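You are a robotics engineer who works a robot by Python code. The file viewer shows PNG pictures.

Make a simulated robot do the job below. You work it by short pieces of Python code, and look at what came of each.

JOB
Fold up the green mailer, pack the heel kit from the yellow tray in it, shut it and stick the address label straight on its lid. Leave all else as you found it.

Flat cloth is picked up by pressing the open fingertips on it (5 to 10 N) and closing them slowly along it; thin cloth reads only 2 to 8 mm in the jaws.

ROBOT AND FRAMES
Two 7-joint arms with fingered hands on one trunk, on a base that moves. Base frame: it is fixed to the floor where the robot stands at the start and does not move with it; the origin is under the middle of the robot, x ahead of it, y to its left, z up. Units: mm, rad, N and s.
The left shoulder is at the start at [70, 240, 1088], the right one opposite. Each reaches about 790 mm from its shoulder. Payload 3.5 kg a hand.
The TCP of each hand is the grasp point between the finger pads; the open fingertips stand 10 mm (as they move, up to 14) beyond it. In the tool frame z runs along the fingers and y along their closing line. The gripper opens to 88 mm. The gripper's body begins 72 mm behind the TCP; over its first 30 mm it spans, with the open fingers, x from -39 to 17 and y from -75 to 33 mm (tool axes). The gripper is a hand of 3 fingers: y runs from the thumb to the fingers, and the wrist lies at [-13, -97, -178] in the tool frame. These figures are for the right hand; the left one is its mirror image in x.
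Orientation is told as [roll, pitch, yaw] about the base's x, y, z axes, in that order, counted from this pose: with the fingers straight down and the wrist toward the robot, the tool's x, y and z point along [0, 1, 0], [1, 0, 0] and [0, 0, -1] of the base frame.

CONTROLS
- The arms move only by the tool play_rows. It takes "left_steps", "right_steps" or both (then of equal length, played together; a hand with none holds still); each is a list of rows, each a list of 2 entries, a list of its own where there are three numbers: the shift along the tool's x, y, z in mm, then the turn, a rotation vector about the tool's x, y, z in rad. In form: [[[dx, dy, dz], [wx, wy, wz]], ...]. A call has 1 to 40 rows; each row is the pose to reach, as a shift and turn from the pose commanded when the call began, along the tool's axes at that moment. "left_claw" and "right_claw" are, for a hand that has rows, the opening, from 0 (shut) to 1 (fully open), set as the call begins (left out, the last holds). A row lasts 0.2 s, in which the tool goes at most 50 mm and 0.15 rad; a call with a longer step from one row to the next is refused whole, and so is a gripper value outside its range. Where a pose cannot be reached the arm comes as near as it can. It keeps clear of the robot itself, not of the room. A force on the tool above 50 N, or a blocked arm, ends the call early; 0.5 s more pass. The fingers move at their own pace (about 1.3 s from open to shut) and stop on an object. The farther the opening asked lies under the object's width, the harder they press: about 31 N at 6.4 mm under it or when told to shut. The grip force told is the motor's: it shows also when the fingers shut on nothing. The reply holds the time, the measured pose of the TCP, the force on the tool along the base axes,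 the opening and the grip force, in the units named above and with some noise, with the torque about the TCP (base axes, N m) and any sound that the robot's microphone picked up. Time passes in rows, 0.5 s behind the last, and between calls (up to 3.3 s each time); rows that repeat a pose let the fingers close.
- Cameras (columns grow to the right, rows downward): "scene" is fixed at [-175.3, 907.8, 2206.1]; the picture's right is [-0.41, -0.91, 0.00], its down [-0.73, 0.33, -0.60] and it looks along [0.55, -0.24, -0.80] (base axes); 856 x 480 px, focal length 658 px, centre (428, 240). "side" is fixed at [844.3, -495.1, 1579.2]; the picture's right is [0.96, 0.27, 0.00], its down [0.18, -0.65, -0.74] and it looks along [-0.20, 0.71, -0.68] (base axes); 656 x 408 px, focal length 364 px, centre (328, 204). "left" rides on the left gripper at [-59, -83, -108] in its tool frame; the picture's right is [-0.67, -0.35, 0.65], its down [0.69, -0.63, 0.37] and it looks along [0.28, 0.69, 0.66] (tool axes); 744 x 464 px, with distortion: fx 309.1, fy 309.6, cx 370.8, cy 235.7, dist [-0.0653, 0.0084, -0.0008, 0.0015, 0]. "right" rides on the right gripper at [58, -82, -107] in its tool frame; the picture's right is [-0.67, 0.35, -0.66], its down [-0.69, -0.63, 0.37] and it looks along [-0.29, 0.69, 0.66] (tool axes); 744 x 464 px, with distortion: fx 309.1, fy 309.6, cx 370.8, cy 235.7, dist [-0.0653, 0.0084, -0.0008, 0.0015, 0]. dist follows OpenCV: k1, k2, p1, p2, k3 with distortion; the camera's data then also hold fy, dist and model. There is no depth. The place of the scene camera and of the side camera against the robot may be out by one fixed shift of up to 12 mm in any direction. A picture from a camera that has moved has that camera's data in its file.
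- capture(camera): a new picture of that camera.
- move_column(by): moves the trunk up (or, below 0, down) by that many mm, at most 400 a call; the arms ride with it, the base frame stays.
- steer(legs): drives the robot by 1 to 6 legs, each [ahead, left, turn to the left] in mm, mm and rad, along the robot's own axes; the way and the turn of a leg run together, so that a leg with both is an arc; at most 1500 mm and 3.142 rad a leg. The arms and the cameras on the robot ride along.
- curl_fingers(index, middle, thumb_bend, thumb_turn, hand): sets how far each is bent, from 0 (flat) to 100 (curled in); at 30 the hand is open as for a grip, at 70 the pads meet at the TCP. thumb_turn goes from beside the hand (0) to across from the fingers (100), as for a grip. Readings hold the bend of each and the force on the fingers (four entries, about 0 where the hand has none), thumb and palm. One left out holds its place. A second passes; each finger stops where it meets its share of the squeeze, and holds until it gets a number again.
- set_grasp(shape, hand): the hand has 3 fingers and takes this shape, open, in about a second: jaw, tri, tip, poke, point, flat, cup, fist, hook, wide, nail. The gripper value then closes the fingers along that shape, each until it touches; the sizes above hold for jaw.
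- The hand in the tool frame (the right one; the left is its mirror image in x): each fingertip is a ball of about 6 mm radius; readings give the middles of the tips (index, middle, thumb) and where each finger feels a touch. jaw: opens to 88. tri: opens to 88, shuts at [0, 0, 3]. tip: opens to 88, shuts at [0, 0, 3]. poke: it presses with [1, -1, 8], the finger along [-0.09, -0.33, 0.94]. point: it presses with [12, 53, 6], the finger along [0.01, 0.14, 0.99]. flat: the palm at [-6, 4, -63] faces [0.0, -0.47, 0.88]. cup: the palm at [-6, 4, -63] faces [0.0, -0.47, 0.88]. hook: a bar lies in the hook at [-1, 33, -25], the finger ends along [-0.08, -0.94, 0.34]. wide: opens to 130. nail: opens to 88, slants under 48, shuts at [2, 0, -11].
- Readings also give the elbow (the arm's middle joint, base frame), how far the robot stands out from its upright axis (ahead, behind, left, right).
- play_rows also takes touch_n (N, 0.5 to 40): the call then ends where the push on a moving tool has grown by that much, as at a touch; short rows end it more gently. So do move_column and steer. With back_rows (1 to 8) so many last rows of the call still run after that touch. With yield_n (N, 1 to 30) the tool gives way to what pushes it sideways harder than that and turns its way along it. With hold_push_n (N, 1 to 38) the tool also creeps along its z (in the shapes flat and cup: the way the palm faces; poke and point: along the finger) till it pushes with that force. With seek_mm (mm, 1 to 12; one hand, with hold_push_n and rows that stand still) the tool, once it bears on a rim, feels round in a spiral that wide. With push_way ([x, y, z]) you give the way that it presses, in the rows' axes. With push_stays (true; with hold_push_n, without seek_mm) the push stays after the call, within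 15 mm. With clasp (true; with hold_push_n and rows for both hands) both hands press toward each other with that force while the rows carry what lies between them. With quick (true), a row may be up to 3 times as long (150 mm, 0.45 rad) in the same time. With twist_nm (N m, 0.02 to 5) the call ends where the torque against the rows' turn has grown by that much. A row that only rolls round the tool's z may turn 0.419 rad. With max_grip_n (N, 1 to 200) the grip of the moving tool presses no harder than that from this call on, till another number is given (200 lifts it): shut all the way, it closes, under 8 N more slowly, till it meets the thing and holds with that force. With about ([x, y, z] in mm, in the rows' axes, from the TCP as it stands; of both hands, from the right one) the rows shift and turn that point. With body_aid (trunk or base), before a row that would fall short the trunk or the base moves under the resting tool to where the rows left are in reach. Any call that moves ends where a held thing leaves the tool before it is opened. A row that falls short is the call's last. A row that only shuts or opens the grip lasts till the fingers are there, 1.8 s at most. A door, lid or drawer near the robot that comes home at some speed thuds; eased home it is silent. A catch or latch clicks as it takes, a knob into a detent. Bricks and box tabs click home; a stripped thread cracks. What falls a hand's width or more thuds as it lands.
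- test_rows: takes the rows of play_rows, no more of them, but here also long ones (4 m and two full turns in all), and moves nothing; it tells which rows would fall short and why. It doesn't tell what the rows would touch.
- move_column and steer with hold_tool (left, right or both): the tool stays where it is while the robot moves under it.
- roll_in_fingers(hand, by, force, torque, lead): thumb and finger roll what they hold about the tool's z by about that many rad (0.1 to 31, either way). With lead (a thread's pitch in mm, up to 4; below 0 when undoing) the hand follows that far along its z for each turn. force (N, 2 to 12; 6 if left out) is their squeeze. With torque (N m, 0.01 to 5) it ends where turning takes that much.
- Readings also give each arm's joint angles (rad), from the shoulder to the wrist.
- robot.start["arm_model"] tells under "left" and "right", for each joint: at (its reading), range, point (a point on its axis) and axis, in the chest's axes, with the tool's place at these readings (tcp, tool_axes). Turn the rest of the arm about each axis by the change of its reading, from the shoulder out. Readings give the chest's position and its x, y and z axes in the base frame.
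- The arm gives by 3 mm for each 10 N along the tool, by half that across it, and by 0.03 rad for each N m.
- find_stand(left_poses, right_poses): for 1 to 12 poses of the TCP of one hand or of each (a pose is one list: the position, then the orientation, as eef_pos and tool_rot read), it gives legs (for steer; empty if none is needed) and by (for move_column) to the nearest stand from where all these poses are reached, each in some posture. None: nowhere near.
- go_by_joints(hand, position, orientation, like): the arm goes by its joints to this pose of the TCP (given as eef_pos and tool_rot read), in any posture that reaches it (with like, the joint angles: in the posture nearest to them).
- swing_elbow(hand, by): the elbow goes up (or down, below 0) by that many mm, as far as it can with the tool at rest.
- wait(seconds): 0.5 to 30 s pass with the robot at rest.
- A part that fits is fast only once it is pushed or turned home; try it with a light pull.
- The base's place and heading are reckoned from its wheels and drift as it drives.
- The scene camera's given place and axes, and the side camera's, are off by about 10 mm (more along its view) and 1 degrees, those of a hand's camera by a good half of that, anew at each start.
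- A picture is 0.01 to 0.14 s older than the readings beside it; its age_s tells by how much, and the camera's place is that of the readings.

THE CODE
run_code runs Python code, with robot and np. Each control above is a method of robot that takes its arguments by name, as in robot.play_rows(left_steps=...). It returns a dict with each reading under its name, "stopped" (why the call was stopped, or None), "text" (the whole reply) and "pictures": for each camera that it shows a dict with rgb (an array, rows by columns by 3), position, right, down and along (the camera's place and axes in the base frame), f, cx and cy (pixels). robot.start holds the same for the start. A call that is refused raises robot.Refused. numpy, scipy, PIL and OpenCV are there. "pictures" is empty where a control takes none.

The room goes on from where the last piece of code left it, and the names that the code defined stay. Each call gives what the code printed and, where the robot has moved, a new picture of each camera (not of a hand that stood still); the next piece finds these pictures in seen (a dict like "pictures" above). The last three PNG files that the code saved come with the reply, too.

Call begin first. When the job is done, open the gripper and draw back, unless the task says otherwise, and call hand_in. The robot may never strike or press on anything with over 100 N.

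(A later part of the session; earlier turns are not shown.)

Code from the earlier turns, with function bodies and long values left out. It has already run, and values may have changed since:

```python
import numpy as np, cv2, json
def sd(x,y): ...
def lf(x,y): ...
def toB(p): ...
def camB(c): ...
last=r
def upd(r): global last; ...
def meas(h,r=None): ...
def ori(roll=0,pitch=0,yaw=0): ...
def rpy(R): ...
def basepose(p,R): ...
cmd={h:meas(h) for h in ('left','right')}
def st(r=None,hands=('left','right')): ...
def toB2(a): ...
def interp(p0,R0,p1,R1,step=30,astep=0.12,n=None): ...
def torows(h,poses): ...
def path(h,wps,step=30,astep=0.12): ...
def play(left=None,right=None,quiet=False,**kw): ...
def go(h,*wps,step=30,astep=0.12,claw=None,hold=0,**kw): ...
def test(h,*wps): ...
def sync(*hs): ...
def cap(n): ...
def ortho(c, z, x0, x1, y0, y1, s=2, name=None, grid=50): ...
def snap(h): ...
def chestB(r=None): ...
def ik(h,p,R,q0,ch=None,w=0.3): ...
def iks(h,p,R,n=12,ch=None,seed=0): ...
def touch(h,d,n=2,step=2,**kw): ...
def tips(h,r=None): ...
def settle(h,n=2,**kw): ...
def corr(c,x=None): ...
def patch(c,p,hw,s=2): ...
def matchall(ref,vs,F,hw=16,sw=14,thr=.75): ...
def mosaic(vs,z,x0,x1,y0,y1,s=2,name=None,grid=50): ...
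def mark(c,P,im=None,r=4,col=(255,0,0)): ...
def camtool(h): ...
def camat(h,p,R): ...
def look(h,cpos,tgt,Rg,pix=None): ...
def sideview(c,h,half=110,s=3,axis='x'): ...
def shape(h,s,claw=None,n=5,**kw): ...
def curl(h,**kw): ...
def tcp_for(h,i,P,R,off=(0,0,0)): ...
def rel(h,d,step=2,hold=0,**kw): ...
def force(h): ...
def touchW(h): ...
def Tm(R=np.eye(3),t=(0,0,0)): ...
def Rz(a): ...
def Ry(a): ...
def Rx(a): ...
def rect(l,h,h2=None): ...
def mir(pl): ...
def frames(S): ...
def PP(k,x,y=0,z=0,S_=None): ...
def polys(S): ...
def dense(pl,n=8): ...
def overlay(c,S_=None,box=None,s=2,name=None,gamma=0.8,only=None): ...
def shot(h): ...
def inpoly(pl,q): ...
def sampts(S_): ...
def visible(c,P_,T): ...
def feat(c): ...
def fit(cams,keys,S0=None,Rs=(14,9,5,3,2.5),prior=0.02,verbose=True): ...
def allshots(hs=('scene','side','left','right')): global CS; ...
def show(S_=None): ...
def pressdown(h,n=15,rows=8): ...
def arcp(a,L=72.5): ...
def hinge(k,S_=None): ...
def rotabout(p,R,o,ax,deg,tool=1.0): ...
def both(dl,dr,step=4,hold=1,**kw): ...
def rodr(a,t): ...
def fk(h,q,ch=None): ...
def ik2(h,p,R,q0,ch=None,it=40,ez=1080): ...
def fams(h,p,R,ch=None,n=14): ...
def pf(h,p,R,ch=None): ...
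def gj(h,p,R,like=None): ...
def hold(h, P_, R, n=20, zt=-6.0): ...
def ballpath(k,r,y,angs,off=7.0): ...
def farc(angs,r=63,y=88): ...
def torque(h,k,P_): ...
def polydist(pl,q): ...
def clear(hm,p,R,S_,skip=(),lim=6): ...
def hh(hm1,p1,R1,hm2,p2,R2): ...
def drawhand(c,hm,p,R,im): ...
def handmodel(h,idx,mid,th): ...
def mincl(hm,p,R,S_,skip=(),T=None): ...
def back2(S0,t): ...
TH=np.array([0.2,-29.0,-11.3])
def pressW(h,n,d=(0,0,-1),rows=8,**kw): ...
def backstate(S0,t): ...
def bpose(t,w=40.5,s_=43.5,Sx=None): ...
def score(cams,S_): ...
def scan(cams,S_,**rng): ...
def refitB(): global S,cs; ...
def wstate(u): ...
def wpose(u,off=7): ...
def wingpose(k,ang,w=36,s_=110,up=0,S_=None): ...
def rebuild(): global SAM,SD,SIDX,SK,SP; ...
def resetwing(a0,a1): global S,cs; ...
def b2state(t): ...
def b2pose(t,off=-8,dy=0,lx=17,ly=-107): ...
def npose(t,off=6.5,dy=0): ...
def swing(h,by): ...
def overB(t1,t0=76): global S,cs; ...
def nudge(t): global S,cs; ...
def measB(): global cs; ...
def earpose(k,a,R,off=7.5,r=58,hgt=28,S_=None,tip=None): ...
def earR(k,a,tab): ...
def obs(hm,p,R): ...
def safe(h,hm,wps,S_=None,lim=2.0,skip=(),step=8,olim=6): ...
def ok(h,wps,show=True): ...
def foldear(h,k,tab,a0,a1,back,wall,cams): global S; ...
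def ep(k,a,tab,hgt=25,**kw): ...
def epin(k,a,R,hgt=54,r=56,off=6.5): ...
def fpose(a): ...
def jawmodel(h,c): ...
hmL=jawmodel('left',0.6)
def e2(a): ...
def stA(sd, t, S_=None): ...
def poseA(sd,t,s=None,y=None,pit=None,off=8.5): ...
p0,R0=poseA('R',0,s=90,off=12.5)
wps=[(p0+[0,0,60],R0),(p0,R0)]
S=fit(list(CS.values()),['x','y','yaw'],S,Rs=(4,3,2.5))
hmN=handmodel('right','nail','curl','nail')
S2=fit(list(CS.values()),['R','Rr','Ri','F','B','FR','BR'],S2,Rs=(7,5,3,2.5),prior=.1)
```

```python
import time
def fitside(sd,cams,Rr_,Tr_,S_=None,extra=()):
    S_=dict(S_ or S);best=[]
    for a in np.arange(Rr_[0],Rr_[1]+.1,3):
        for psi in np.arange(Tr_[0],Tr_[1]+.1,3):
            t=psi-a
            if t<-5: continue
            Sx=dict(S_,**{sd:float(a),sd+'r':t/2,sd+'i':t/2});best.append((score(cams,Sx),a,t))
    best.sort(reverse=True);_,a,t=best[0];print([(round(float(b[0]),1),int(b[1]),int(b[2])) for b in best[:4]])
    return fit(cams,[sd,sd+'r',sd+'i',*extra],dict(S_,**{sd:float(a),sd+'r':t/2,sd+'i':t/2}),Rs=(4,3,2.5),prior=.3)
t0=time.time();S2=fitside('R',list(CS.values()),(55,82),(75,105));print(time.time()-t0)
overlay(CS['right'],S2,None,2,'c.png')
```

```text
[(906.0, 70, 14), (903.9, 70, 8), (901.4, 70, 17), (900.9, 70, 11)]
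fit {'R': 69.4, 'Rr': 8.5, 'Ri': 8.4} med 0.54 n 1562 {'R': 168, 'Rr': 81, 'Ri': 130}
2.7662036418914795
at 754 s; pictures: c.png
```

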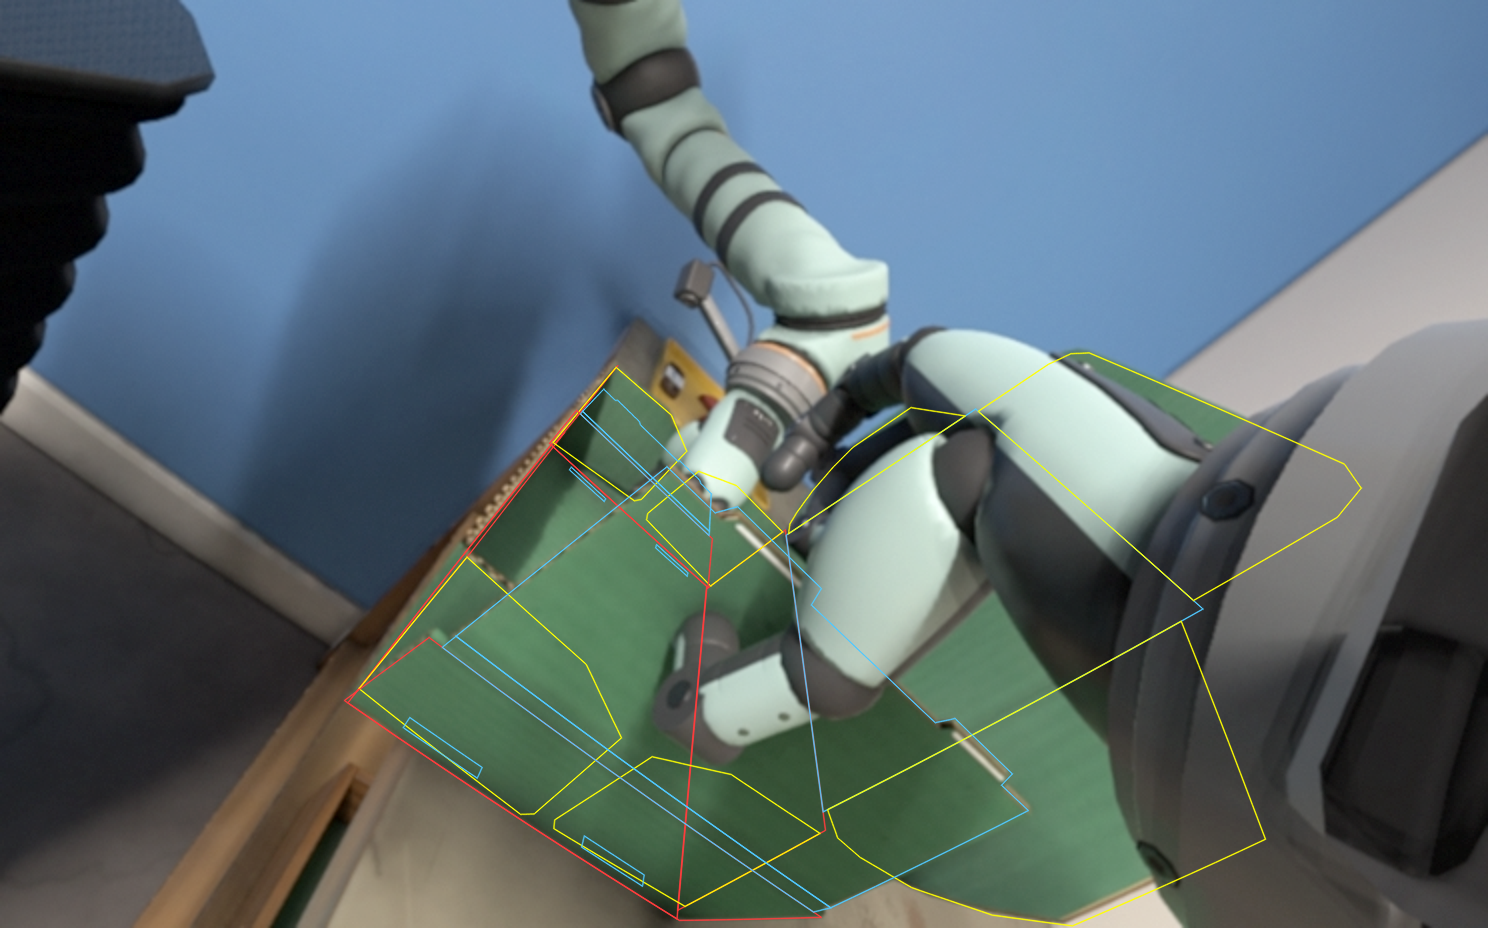

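```python
def poseA(sd,t,off=8.5):
    sg=1 if sd=='R' else -1
    s=np.interp(t,[0,15,45,90,140],[62.5,61,56,52,50]);y=np.interp(t,[0,15,60,120],[-60,-58,-35,-15])
    pit=np.interp(t,[0,30,90,140],[-36,-32,-22,-22])
    R=ori(0,pit,sg*np.interp(t,[0,45],[80,87]))
    return PP(sd+'i',s,sg*y,-off,stA(sd,t))-R@(np.array(TH)*[sg,1,1]),R
for t in (75,90,105,120,135,150,165):
    p,R=poseA('R',t);print(t,np.round(p),clear(hmN,p,R,stA('R',t),lim=9),hh(hmN,p,R,hmL,*meas('left')))
play(right=[poseA('R',t) for t in np.arange(60,85.1,2.5)]+[poseA('R',85)]*2);print(touchW('right'))
play(right=[poseA('R',t) for t in np.arange(90,120.1,5)]+[poseA('R',120)]*2);print(touchW('right'))
allshots();S2=fitside('R',list(CS.values()),(81,96),(145,175),extra=('F','B'));show(S2)
```

```text
75 [478. 397. 933.] {'thtip/Ri': 1.2, 'mid/Ri': 5.5, 'midtip/Ri': 5.8} (106.5, 'idx', 'idx')
90 [485. 429. 926.] {'thtip/Ri': 1.2} (78.3, 'idx', 'palm')
105 [491. 440. 917.] {'th/Ri': 7.0, 'thtip/Ri': 1.3} (63.5, 'idx', 'palm')
120 [496. 448. 905.] {'th/Ri': 2.6, 'thtip/Ri': 1.3} (48.6, 'idx', 'palm')
135 [496. 453. 892.] {'th/Ri': -1.9, 'thtip/Ri': -1.4} (35.3, 'idx', 'palm')
150 [496. 455. 878.] {'th/Ri': -6.4, 'thtip/Ri': -5.9} (23.6, 'idx', 'idx')
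165 [496. 453. 864.] {'th/Ri': -6.4, 'thtip/Ri': -7.1} (16.6, 'idx', 'idx')
t=756.8 stopped=None robotB [ 57.5 393.2  -0.1] out [512.0, 263.0, 522.0, 460.0] trunk [-205.0, 250.0]
  right p [484.2 417.7 932.1] rpy [  0.  -23.3  86.6] F [-1.1 -1.2 -0.2] open 43.9 gf 0.0 ff [0.0, 0.0, 0.0, 0.1, 1.4, 0.0] elb [ 365.9    0.6 1006. ]
  >> right joints allow a turn about the tool's z of: [1.92, -4.189]
[None, None, [486.0, 393.6, 926.2]]
t=759.1 stopped=None robotB [ 57.5 393.1  -0.1] out [514.0, 263.0, 520.0, 427.0] trunk [-205.0, 250.0]
  right p [497.3 446.9 905.5] rpy [  0.1 -22.2  86.3] F [ 0.4 -1.4  1.1] open 43.9 gf 0.1 ff [0.0, 0.0, 0.0, 0.0, 1.5, 0.1] elb [375.6  32.6 993.4]
  >> right joints allow a turn about the tool's z of: [1.92, -4.014]
[None, None, [498.6, 421.5, 900.0]]
[(863.0, 90, 70), (859.2, 90, 82), (856.5, 90, 76), (853.2, 90, 79)]
fit {'R': 90.6, 'Rr': 47.0, 'Ri': 20.9, 'F': 85.1, 'B': 88.4} med 0.49 n 1384 {'R': 122, 'Rr': 81, 'Ri': 133, 'F': 194, 'B': 149}
at 759 s; pictures: scene, right, left, side, a.png, b.png, c.png
```

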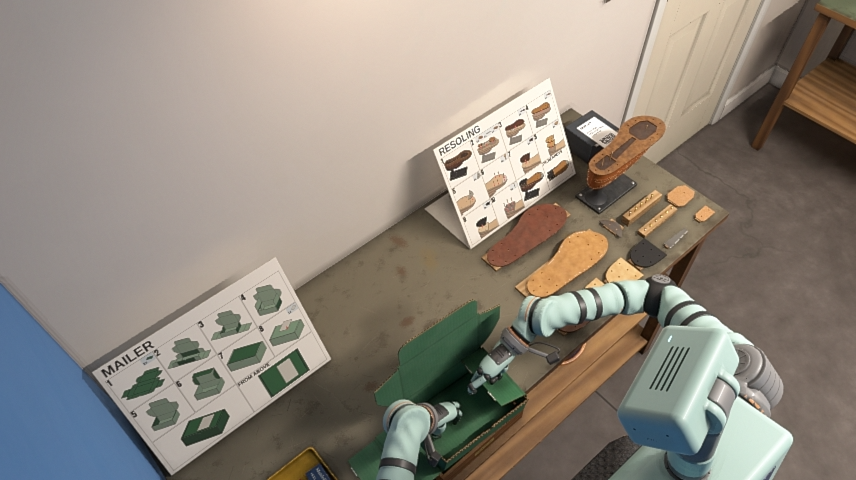

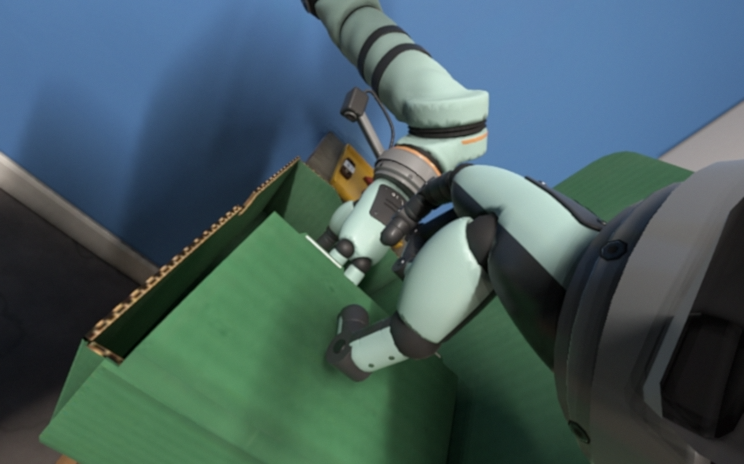

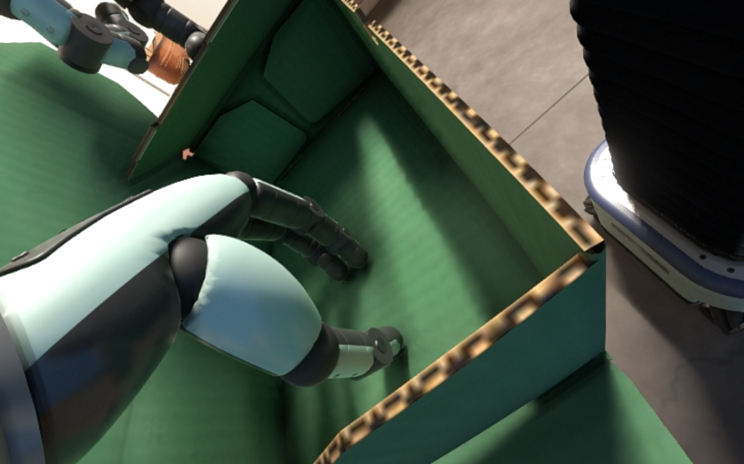

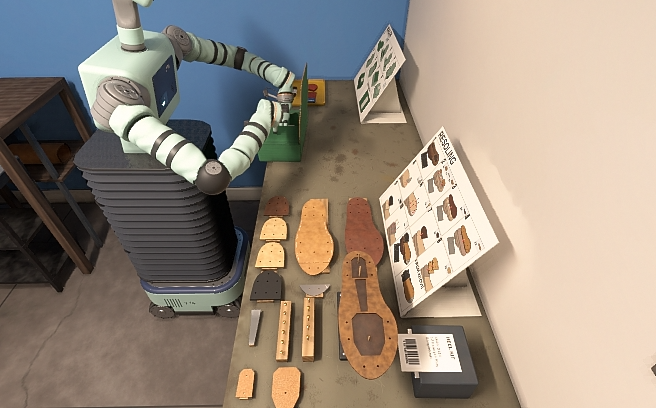

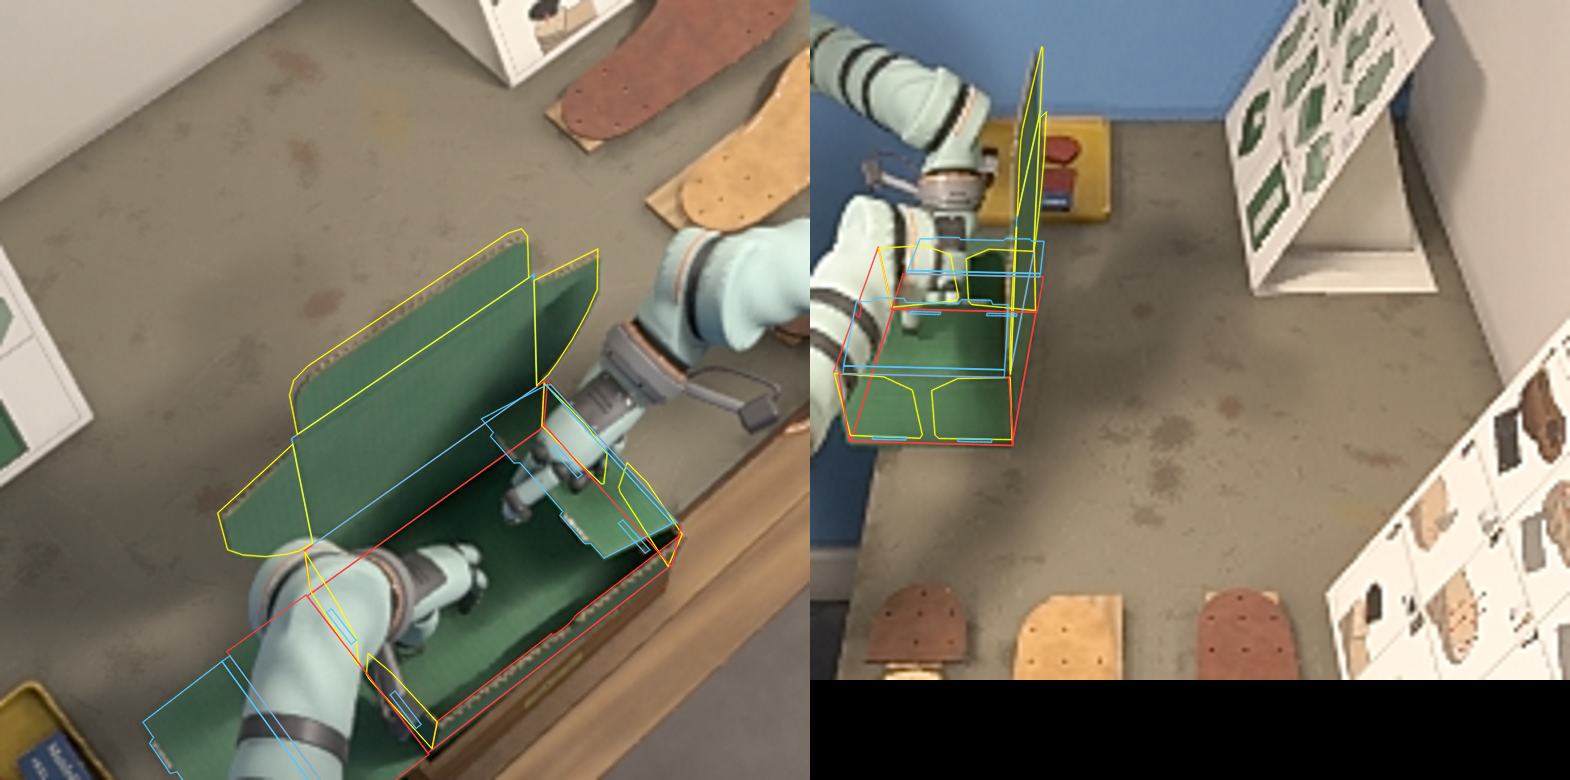

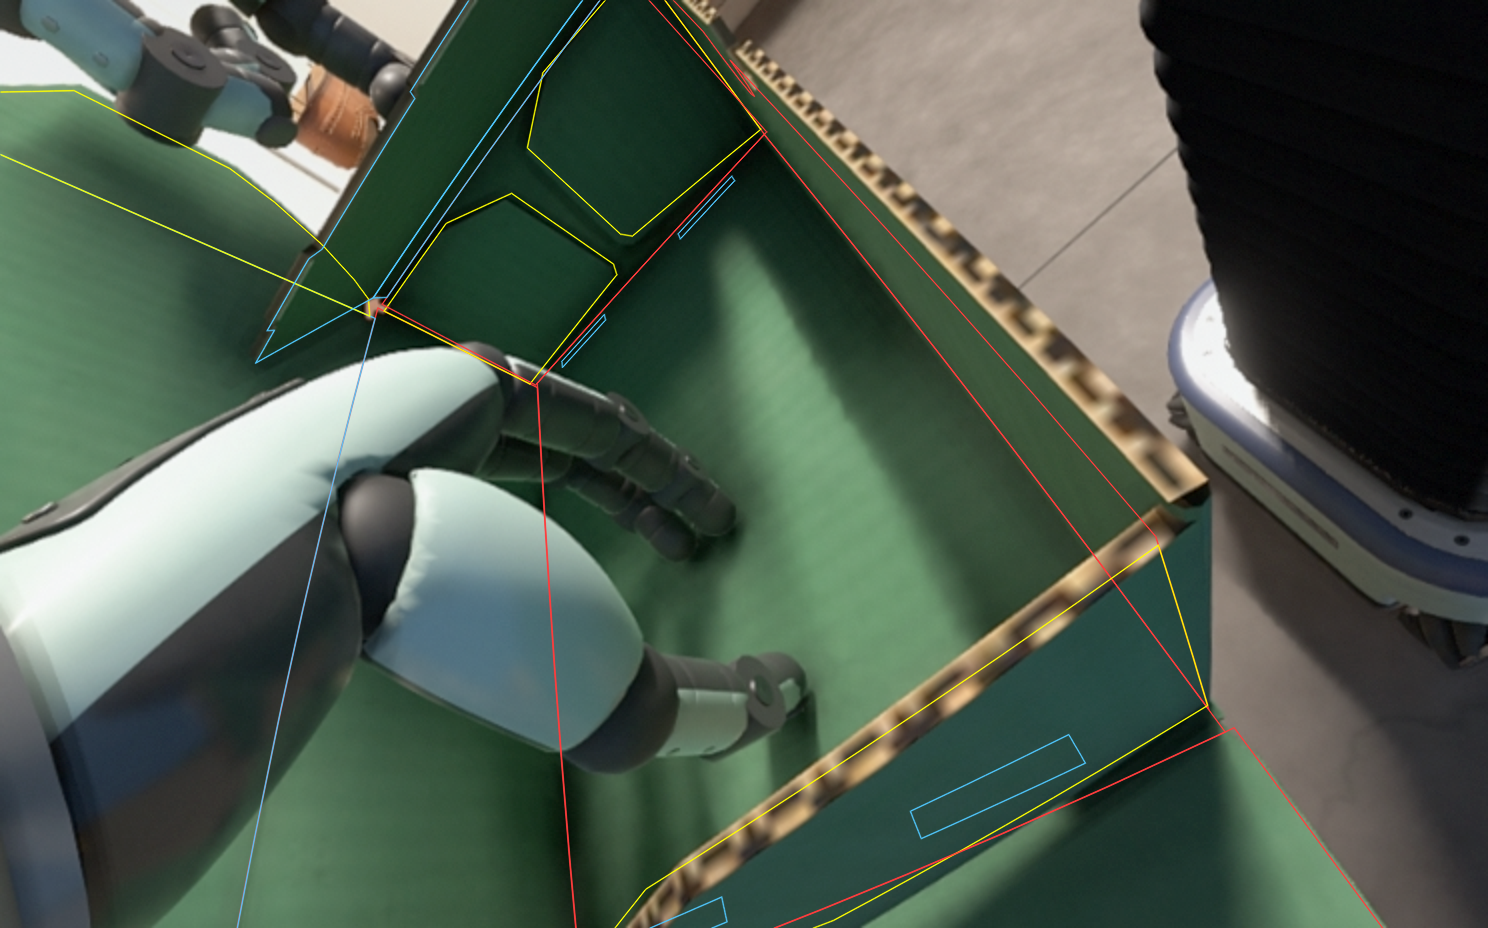

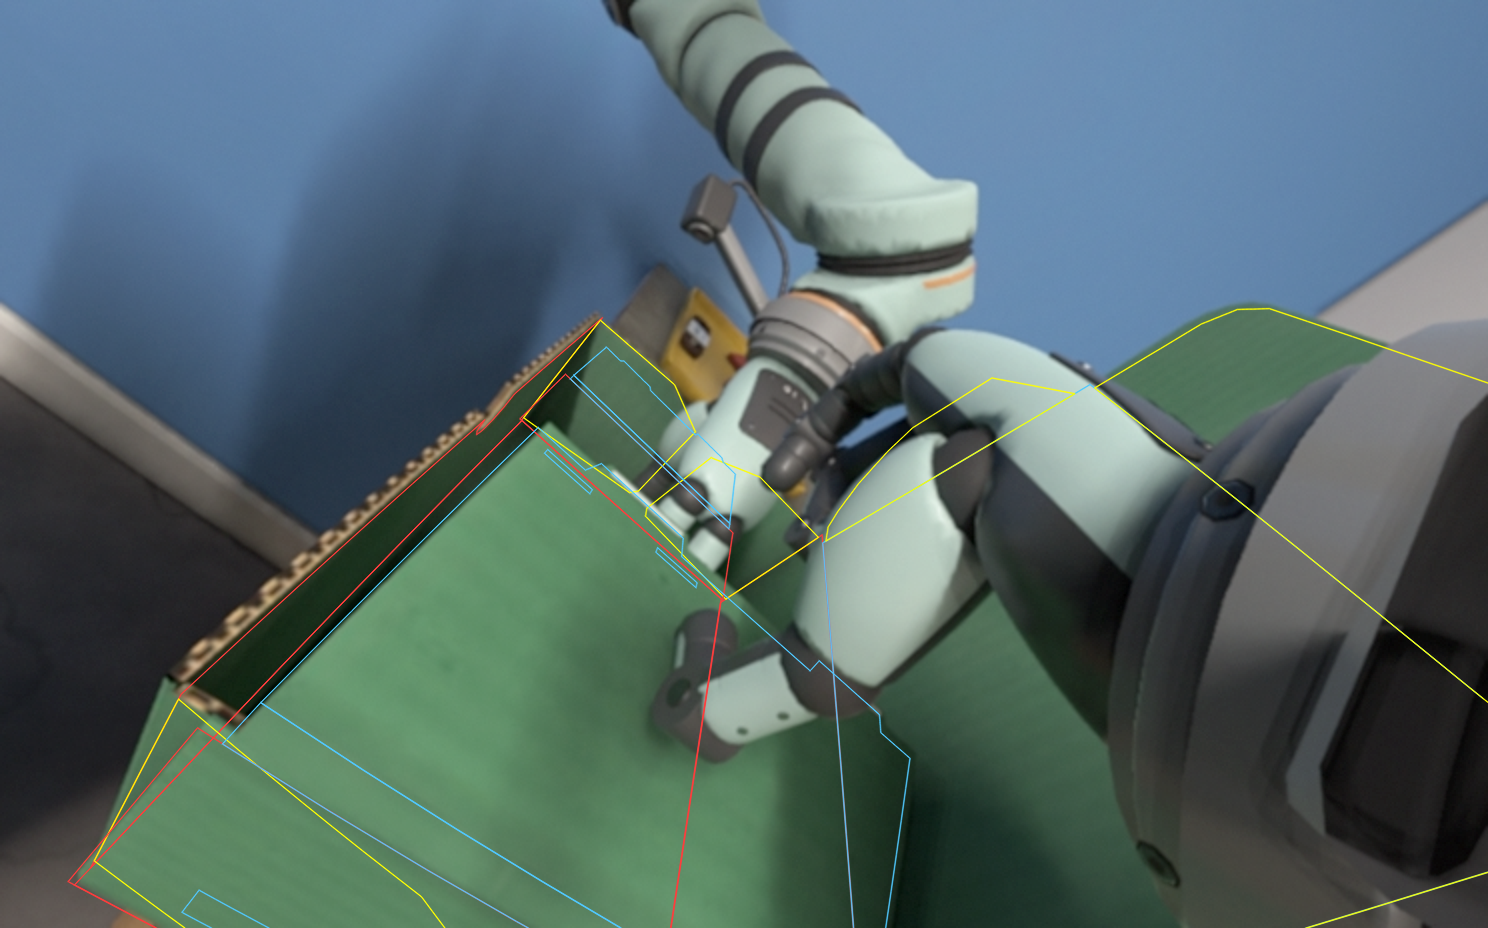

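```python
st(hands=['left'])
play(right=[poseA('R',t) for t in np.arange(125,140.1,5)]+[poseA('R',140)]*2);print(touchW('right'))
allshots();S2=fitside('R',list(CS.values()),(81,96),(170,200),extra=('F','B'))
play(right=[poseA('R',t) for t in np.arange(135,44,-5)]+[poseA('R',45)]*2);print(touchW('right'))
allshots();S2=fitside('R',list(CS.values()),(50,85),(80,150),extra=('F','B'));show(S2)
```

```text
t=759.1 stopped=None robotB [ 57.5 393.1  -0.1] out [514.0, 263.0, 520.0, 427.0] trunk [-205.0, 250.0]
  left p [509.9 538.1 812.4] rpy [ -0.1   0.1 -85.1] F [-0.1  0.4 19.6] open 40.0 gf 1.8 ff [12.1, 2.2, 0.0, 0.1, 4.5, 0.0] elb [310.1 836.  997.3]
  >> right joints allow a turn about the tool's z of: [1.92, -4.014]
t=760.5 stopped=None robotB [ 57.5 393.2  -0.1] out [513.0, 263.0, 521.0, 420.0] trunk [-205.0, 250.0]
  right p [497.6 454.3 887.9] rpy [  0.3 -22.2  86.6] F [-0.4 -1.7  1.6] open 43.9 gf 0.1 ff [0.1, 0.0, 0.0, 0.1, 2.1, 0.0] elb [374.8  38.6 983. ]
  >> right joints allow a turn about the tool's z of: [2.094, -4.014]
[None, None, [498.5, 422.6, 880.5]]
[(858.0, 90, 89), (855.8, 90, 83), (853.2, 90, 92), (852.0, 93, 86)]
fit {'R': 90.8, 'Rr': 48.7, 'Ri': 39.3, 'F': 84.7, 'B': 88.3} med 0.5 n 1389 {'R': 99, 'Rr': 67, 'Ri': 133, 'F': 197, 'B': 153}
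t=764.7 stopped=None robotB [ 57.6 393.2  -0.1] out [513.0, 263.0, 521.0, 534.0] trunk [-205.0, 250.0]
  right p [460.6 330.3 919.9] rpy [ -0.1 -29.8  86.7] F [ 0.4 -0.  -0.4] open 44.6 gf 0.1 ff [0.1, 0.1, 0.0, 0.1, 0.0, 0.0] elb [287.7 -67.1 993.8]
  >> right joints allow a turn about the tool's z of: [0.349, -4.014]
[None, None, None]
[(927.2, 59, 42), (925.4, 59, 45), (922.6, 56, 48), (917.2, 56, 51)]
fit {'R': 59.6, 'Rr': 30.0, 'Ri': 11.2, 'F': 86.0, 'B': 88.4} med 0.51 n 1587 {'R': 191, 'Rr': 113, 'Ri': 139, 'F': 203, 'B': 150}
at 765 s; pictures: scene, right, left, side, a.png, b.png, c.png
```

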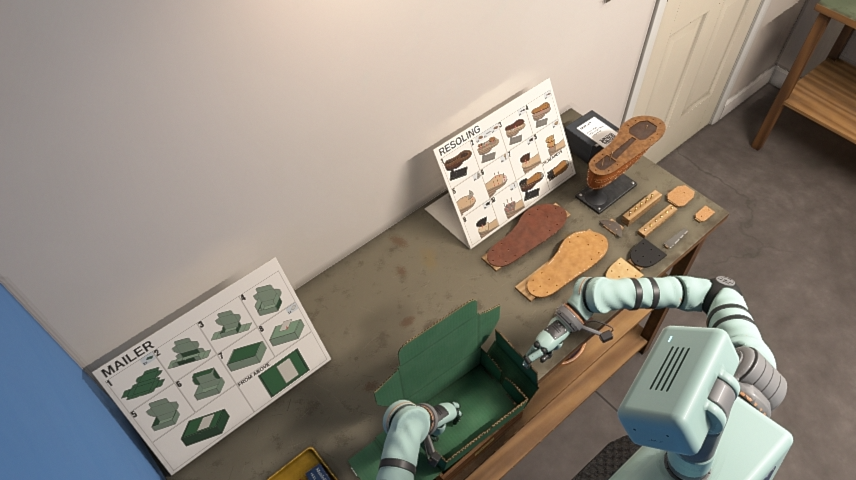

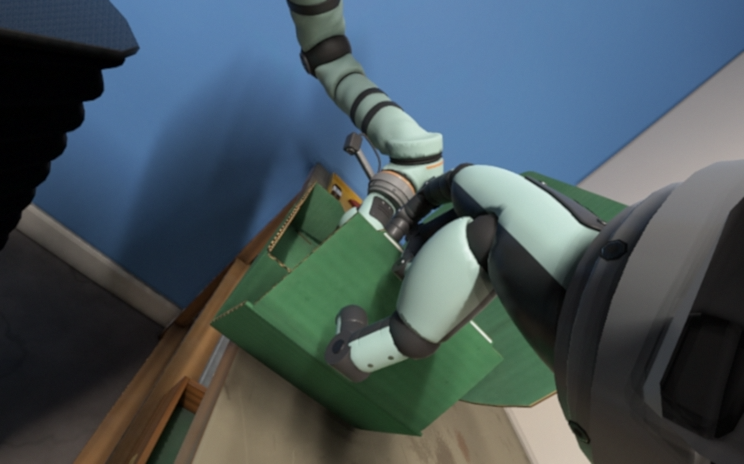

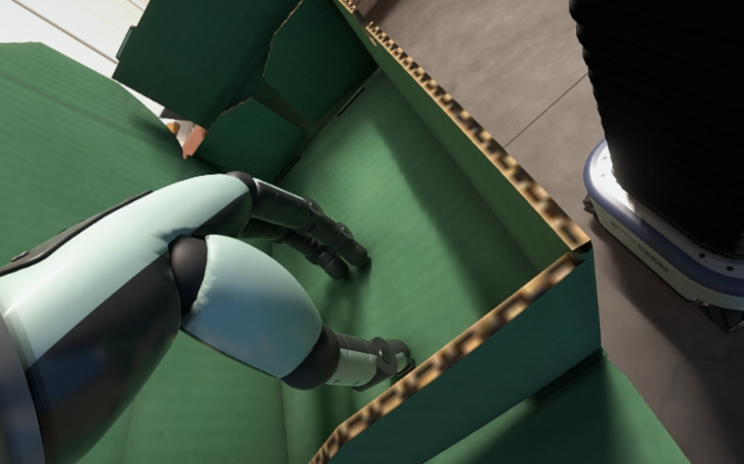

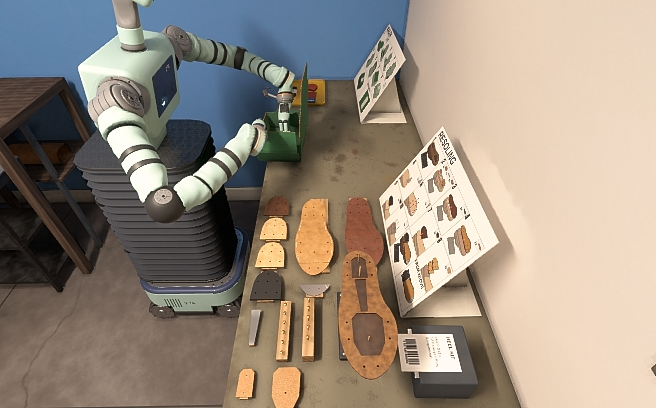

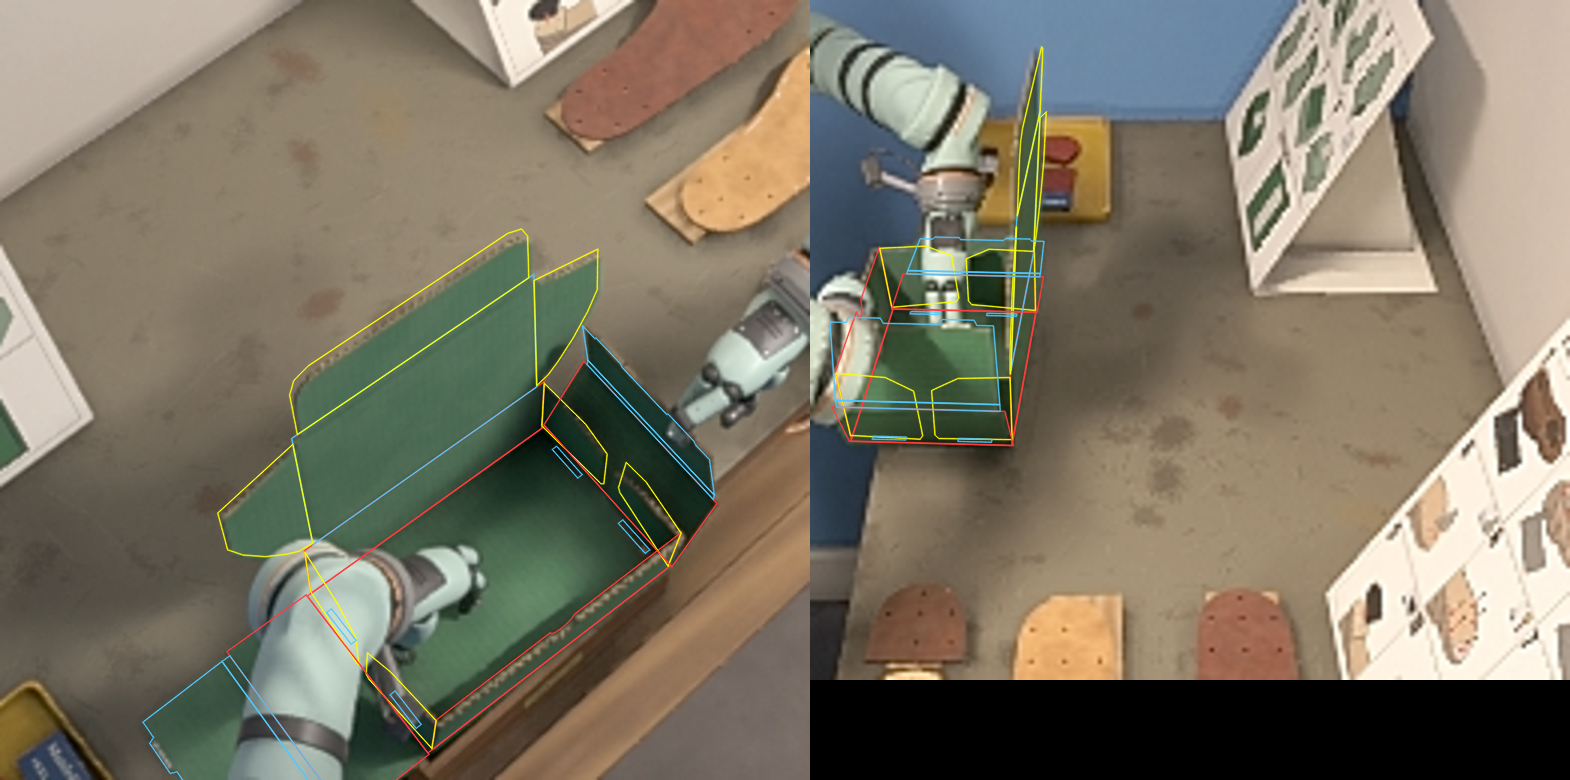

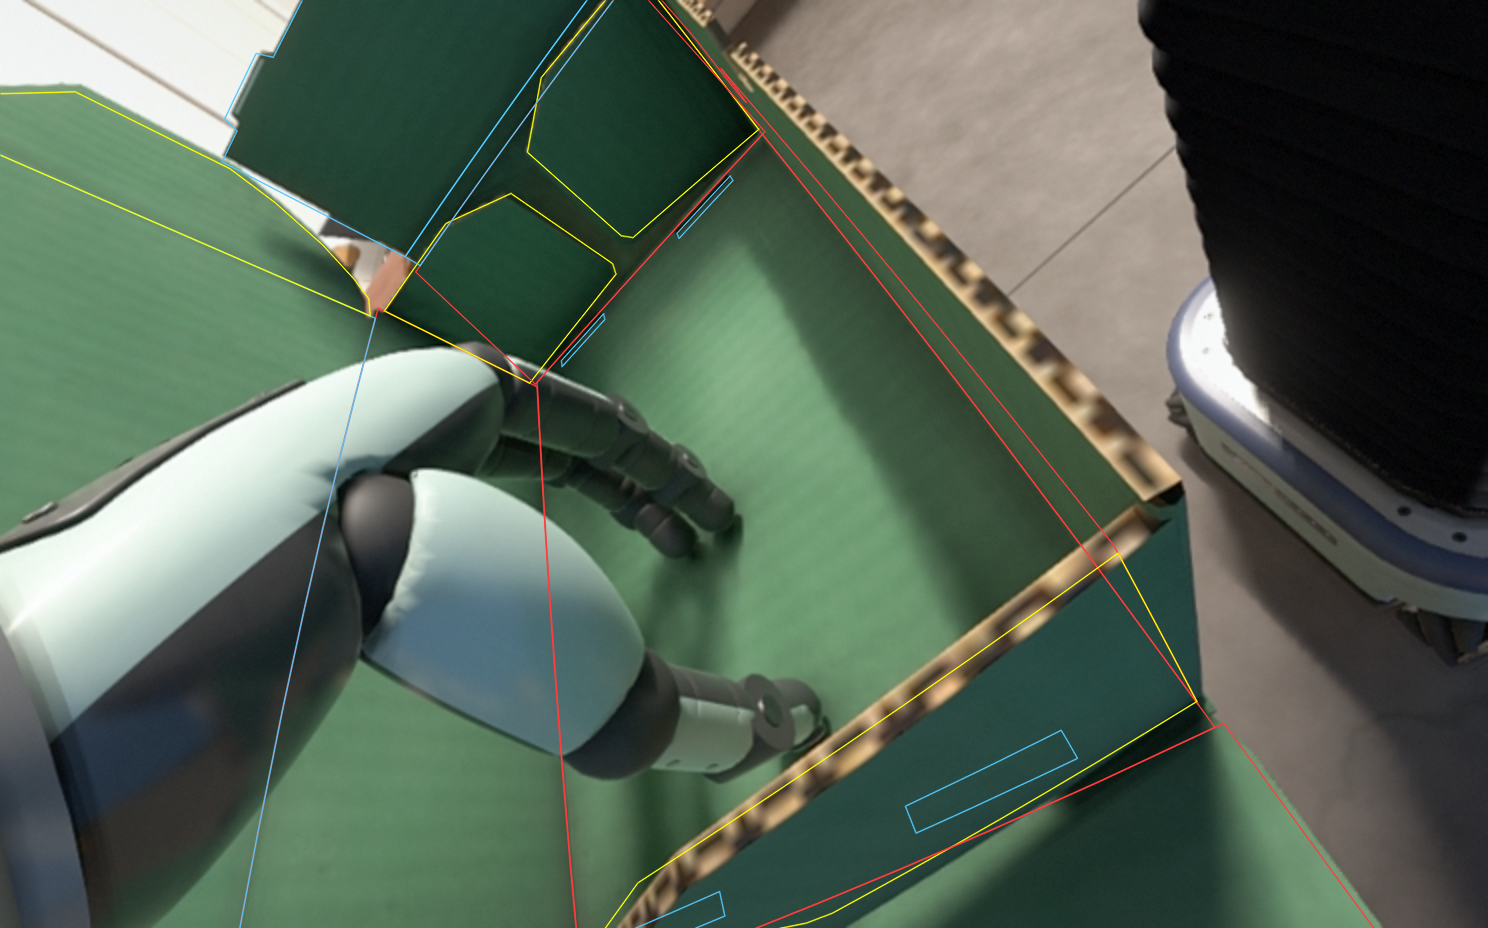

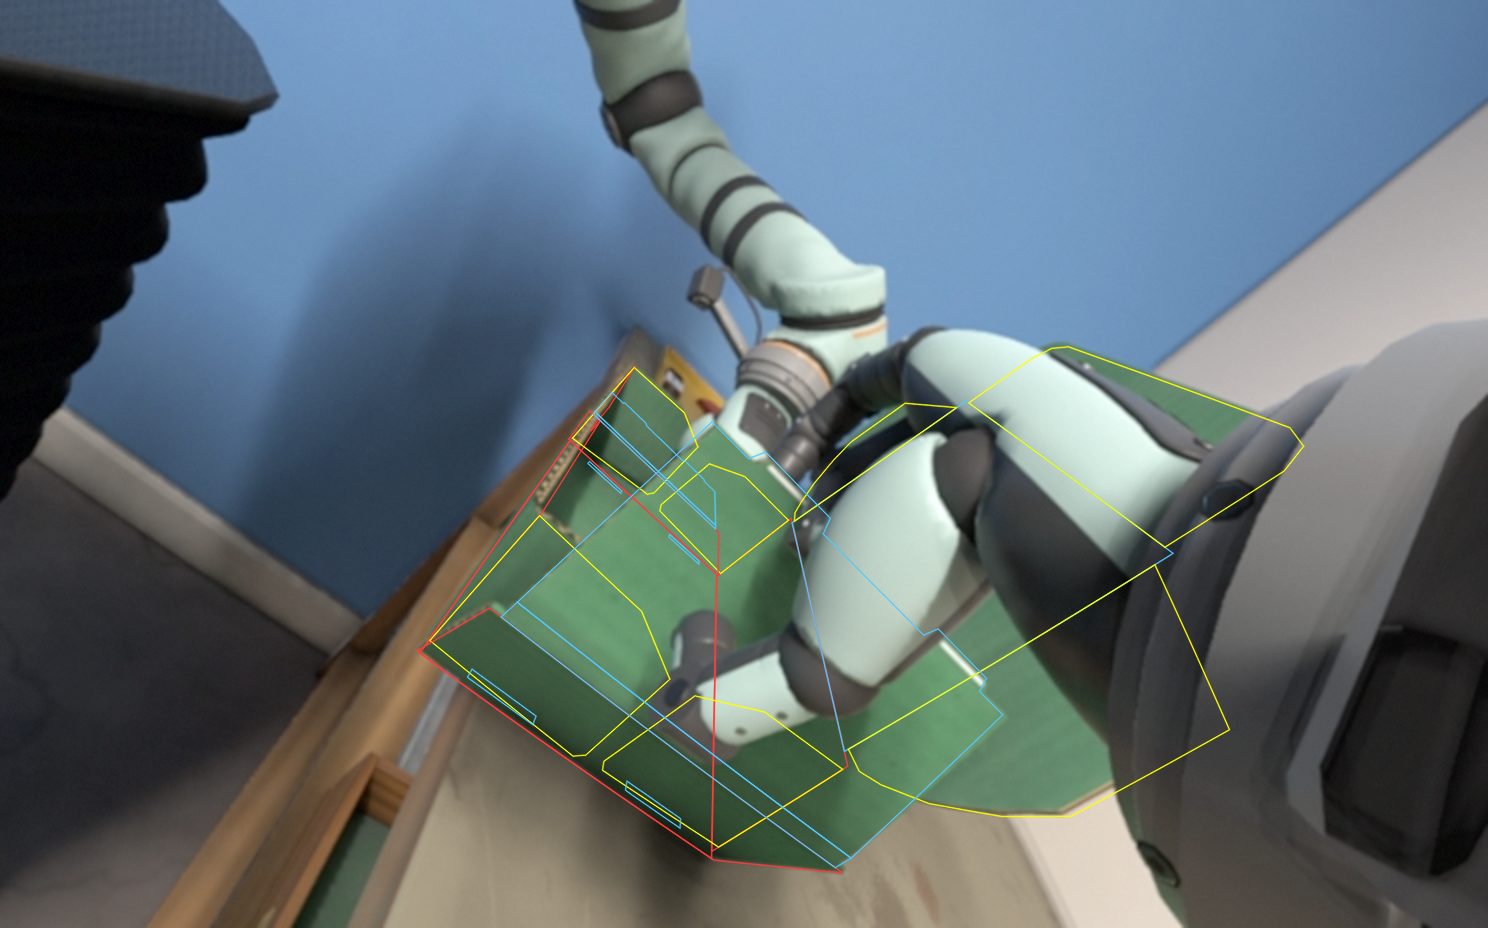

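```python
S=dict(S2,FR=86,BR=87)
p,R=cmd['right'];wps=[(p+[0,-3,45],R),(p+[20,-60,55],R)]
print([mincl(hmN,q,R_,S) for q,R_ in path('right',wps,step=10)])
go('right',*wps,step=12,quiet=True)
shape('right','jaw',0.75,n=3);print(last['right_fingertips'])
def stB(sd,psi,r0=None):
    r0=r0 or (S[sd],S[sd]+S[sd+'r']+S[sd+'i'])
    a=float(np.interp(psi,[r0[1],150],[r0[0],90]));t=psi-a
    rr=float(np.interp(t,[0,40,88,150,180],[0,26,49,82,90]))
    return dict(S,**{sd:a,sd+'r':rr,sd+'i':t-rr})
def poseB(sd,psi,off=8.5,gap=1.0,claw=None,r0=None,s=None):
    sg=1 if sd=='R' else -1;Sx=stB(sd,psi,r0)
    s=np.interp(psi,[100,180,230,270],[54,50,47,45]) if s is None else s
    pit=np.interp(psi,[100,150,180,205,230,250],[-38,-30,-24,-15,-6,0])
    R=ori(0,pit,sg*90+S['yaw'])
    P=PP(sd+'i',s,0,-off,Sx)
    u=sg*(frames(Sx)['base'][:3,1]@(P-frames(Sx)['base'][:3,3]))+116.7   # inward distance from the side crease
    c=claw
    if c is None:
        c=0.75 if psi<=180 else min(.75,((u+3+6+gap)/np.cos(np.radians(pit))/2-6.3)/44)
    return P-R@np.array([-2*sg,6+44*c,3]),R,c
for psi in (90,101,120,150,170,180,190,200,210,220,230,240,250,260,270):
    p,R,c=poseB('R',psi);hm=jawmodel('right',c)
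    print(psi,np.round(p),round(c,2),clear(hm,p,R,stB('R',max(psi,101)),lim=6),hh(hm,p,R,hmL,*meas('left'))[0])
```

```text
[np.float64(-0.43341157453165646), np.float64(7.644468578995417), np.float64(16.420468470518646), np.float64(25.331002672382688), np.float64(34.2890618836316), np.float64(36.1700903907216), np.float64(39.40421865196568), np.float64(43.73333267487421), np.float64(48.90362520573349), np.float64(54.704005617386365), np.float64(60.99925955481936), np.float64(67.70122430387681)]
[[5.4, 39.0, 3.9], [-8.8, 38.9, 3.3], [-0.1, -39.0, 3.1]]
90 [500. 288. 904.] 0.75 {} 182.2
101 [500. 299. 905.] 0.75 {'idx/Ri': 5.3, 'mid/Ri': 5.3, 'midtip/Ri': 1.3, 'idxtip/Ri': 1.3} 171.7
120 [502. 330. 908.] 0.75 {'midtip/Ri': 1.3, 'idxtip/Ri': 1.3} 141.8
150 [505. 376. 897.] 0.75 {'midtip/Ri': 1.2, 'idxtip/Ri': 1.2} 92.8
170 [505. 383. 882.] 0.75 {'midtip/Ri': 1.1, 'idxtip/Ri': 1.1} 78.7
180 [505. 385. 875.] 0.75 {'midtip/Ri': 1.0, 'idxtip/Ri': 1.0} 73.5
190 [506. 389. 869.] 0.66 {'thtip/FR': 2.9, 'thtip/BR': 5.0, 'thtip/R': 2.4, 'midtip/Ri': 0.9, 'idxtip/Ri': 0.9} 69.6
200 [506. 388. 863.] 0.63 {'thtip/FR': 2.6, 'thtip/BR': 4.9, 'thtip/R': 2.3, 'midtip/Ri': 0.9, 'idxtip/Ri': 0.9} 66.7
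210 [505. 387. 856.] 0.59 {'thtip/FR': 2.5, 'thtip/BR': 4.8, 'thtip/R': 2.3, 'midtip/Ri': 0.8, 'idxtip/Ri': 0.8} 64.4
220 [505. 386. 851.] 0.53 {'thtip/FR': 2.3, 'thtip/BR': 4.7, 'thtip/R': 2.3, 'midtip/Ri': 0.8, 'idxtip/Ri': 0.8} 63.5
230 [505. 383. 846.] 0.47 {'thtip/FR': 2.1, 'thtip/BR': 4.6, 'thtip/R': 2.2, 'midtip/Ri': 0.8, 'idxtip/Ri': 0.8} 65.5
240 [505. 380. 841.] 0.4 {'thtip/FR': 1.8, 'thtip/BR': 4.3, 'thtip/R': 1.9, 'midtip/Ri': 0.7, 'idxtip/Ri': 0.7} 70.0
250 [505. 377. 838.] 0.32 {'thtip/FR': 1.4, 'thtip/BR': 4.0, 'thtip/R': 1.6, 'midtip/Ri': 0.6, 'idxtip/Ri': 0.6} 73.7
260 [505. 373. 835.] 0.23 {'thtip/FR': 1.3, 'thtip/BR': 3.9, 'thtip/R': 1.5, 'midtip/Ri': 0.7, 'idxtip/Ri': 0.7} 79.9
270 [504. 370. 833.] 0.15 {'th/FR': 4.7, 'thtip/FR': 1.3, 'thtip/BR': 3.9, 'th/R': 5.0, 'thtip/R': 1.6, 'midtip/Ri': 0.7, 'idxtip/Ri': 0.7} 86.9
at 770 s; pictures: scene, right, side
```

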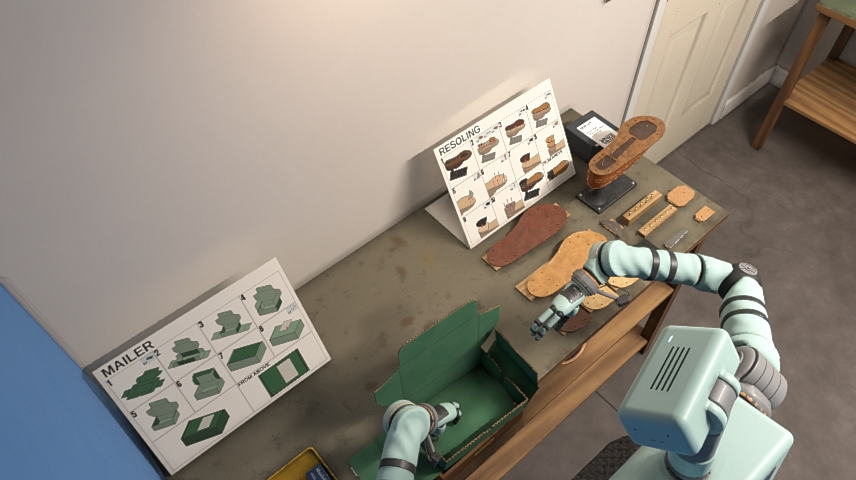

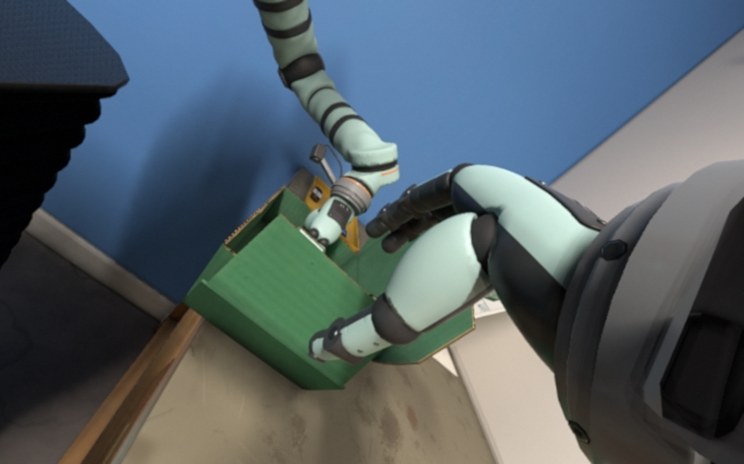

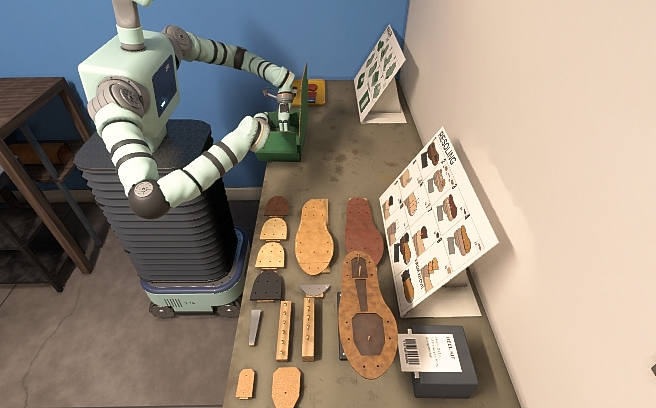

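```python
r0R=(S['R'],S['R']+S['Rr']+S['Ri'])
pB=lambda psi,**kw: poseB('R',psi,r0=r0R,**kw)
p,R,c=pB(88);hm=jawmodel('right',.75)
safe('right',hm,[(p,R)]);assert ok('right',[pB(x)[:2] for x in range(90,271,10)])
go('right',(p,R),step=15,quiet=True)
play(right=[pB(x)[:2] for x in range(95,181,5)]+[pB(180)[:2]]*2,max_grip_n=9)
cprev=0.75
def stepB(h,pB,psi,**kw):
    global cprev
    p,R,c=pB(psi,**kw)
    # move first with the old opening (the fingertips then reach a little farther), then close
    go(h,(p,R),step=4,astep=.05,hold=1,quiet=True)
    if abs(c-cprev)*88>3.2: r=play(**{h:[cmd[h]]*2,h+'_claw':float(max(c,0))},quiet=True);cprev=c
    print(psi,'F',np.round(force(h),1),'open',last[h+'_gripper_width'] if h+'_gripper_width' in last else None,'ff',last.get(h+'_finger_forces'),last['stopped'],[l for l in last['text'].split('\n') if 'ound' in l or 'click' in l])
print([k for k in last if k.startswith('right')],[k for k in last if not k.startswith(('right','left'))])
for psi in (190,200,210): stepB('right',pB,psi)
st()
allshots();S2=fitside('R',list(CS.values()),(75,93),(195,225),extra=('F','B'));show(S2)
```

```text
min clearance 14.3 (91.9, 'soles', 'th')
t=775.1 stopped=None robotB [ 57.6 393.2  -0.1] out [513.0, 263.0, 521.0, 476.0] trunk [-205.0, 250.0]
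  right p [505.9 383.7 875.5] rpy [  0.2 -24.7  86.2] F [ 1.3 -0.5  1.5] open 67.2 gf 0.0 ff [0.1, 1.7, 0.0, 0.0, 0.1, 0.0] elb [341.9 -12.9 980.1]
  >> right joints allow a turn about the tool's z of: [2.094, -3.84]
['right_eef_pos', 'right_tool_rot', 'right_force', 'right_mean force', 'right_ft_torque', 'right_opening', 'right_grip_force', 'right_shape', 'right_bend', 'right_finger forces', 'right_fingertips', 'right_touch', 'right_joint angles', 'right_elbow', "right joints allow a turn about the tool's z of"] ['stopped', 'text', 'clock', 'trunk travel left (down, up)', 'robot x, y, heading', 'stands out', 'chest position', 'chest axes', 'pictures']
190 F [0.3 0.7 1.3] open None ff None None []
200 F [-1.   0.4  1.3] open None ff None None []
210 F [-0.4 -1.1  1.5] open None ff None None []
t=781.3 stopped=None robotB [ 57.5 393.2  -0.1] out [513.0, 263.0, 521.0, 458.0] trunk [-205.0, 250.0]
  left p [509.5 540.4 813.9] rpy [  0.2   0.3 -85.2] F [ 0.8  0.4 16.8] open 46.9 gf 0.2 ff [9.1, 3.7, 0.1, 0.0, 4.4, 0.0] elb [309.1 839.3 997.2]
  right p [506.  387.5 857.2] rpy [  0.  -13.6  86.1] F [-0.4 -1.1  1.5] open 47.1 gf 1.3 ff [0.6, 1.1, 0.1, 0.0, 1.8, 0.0] elb [ 362.7    2.7 1003. ]
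  >> right joints allow a turn about the tool's z of: [2.094, -4.014]
[(899.0, 90, 117), (896.0, 93, 114), (895.2, 90, 120), (893.6, 90, 123)]
fit {'R': 90.4, 'Rr': 69.1, 'Ri': 47.0, 'F': 86.5, 'B': 88.5} med 0.49 n 1490 {'R': 144, 'Rr': 93, 'Ri': 157, 'F': 180, 'B': 147}
at 781 s; pictures: scene, right, side, a.png, b.png, c.png
```

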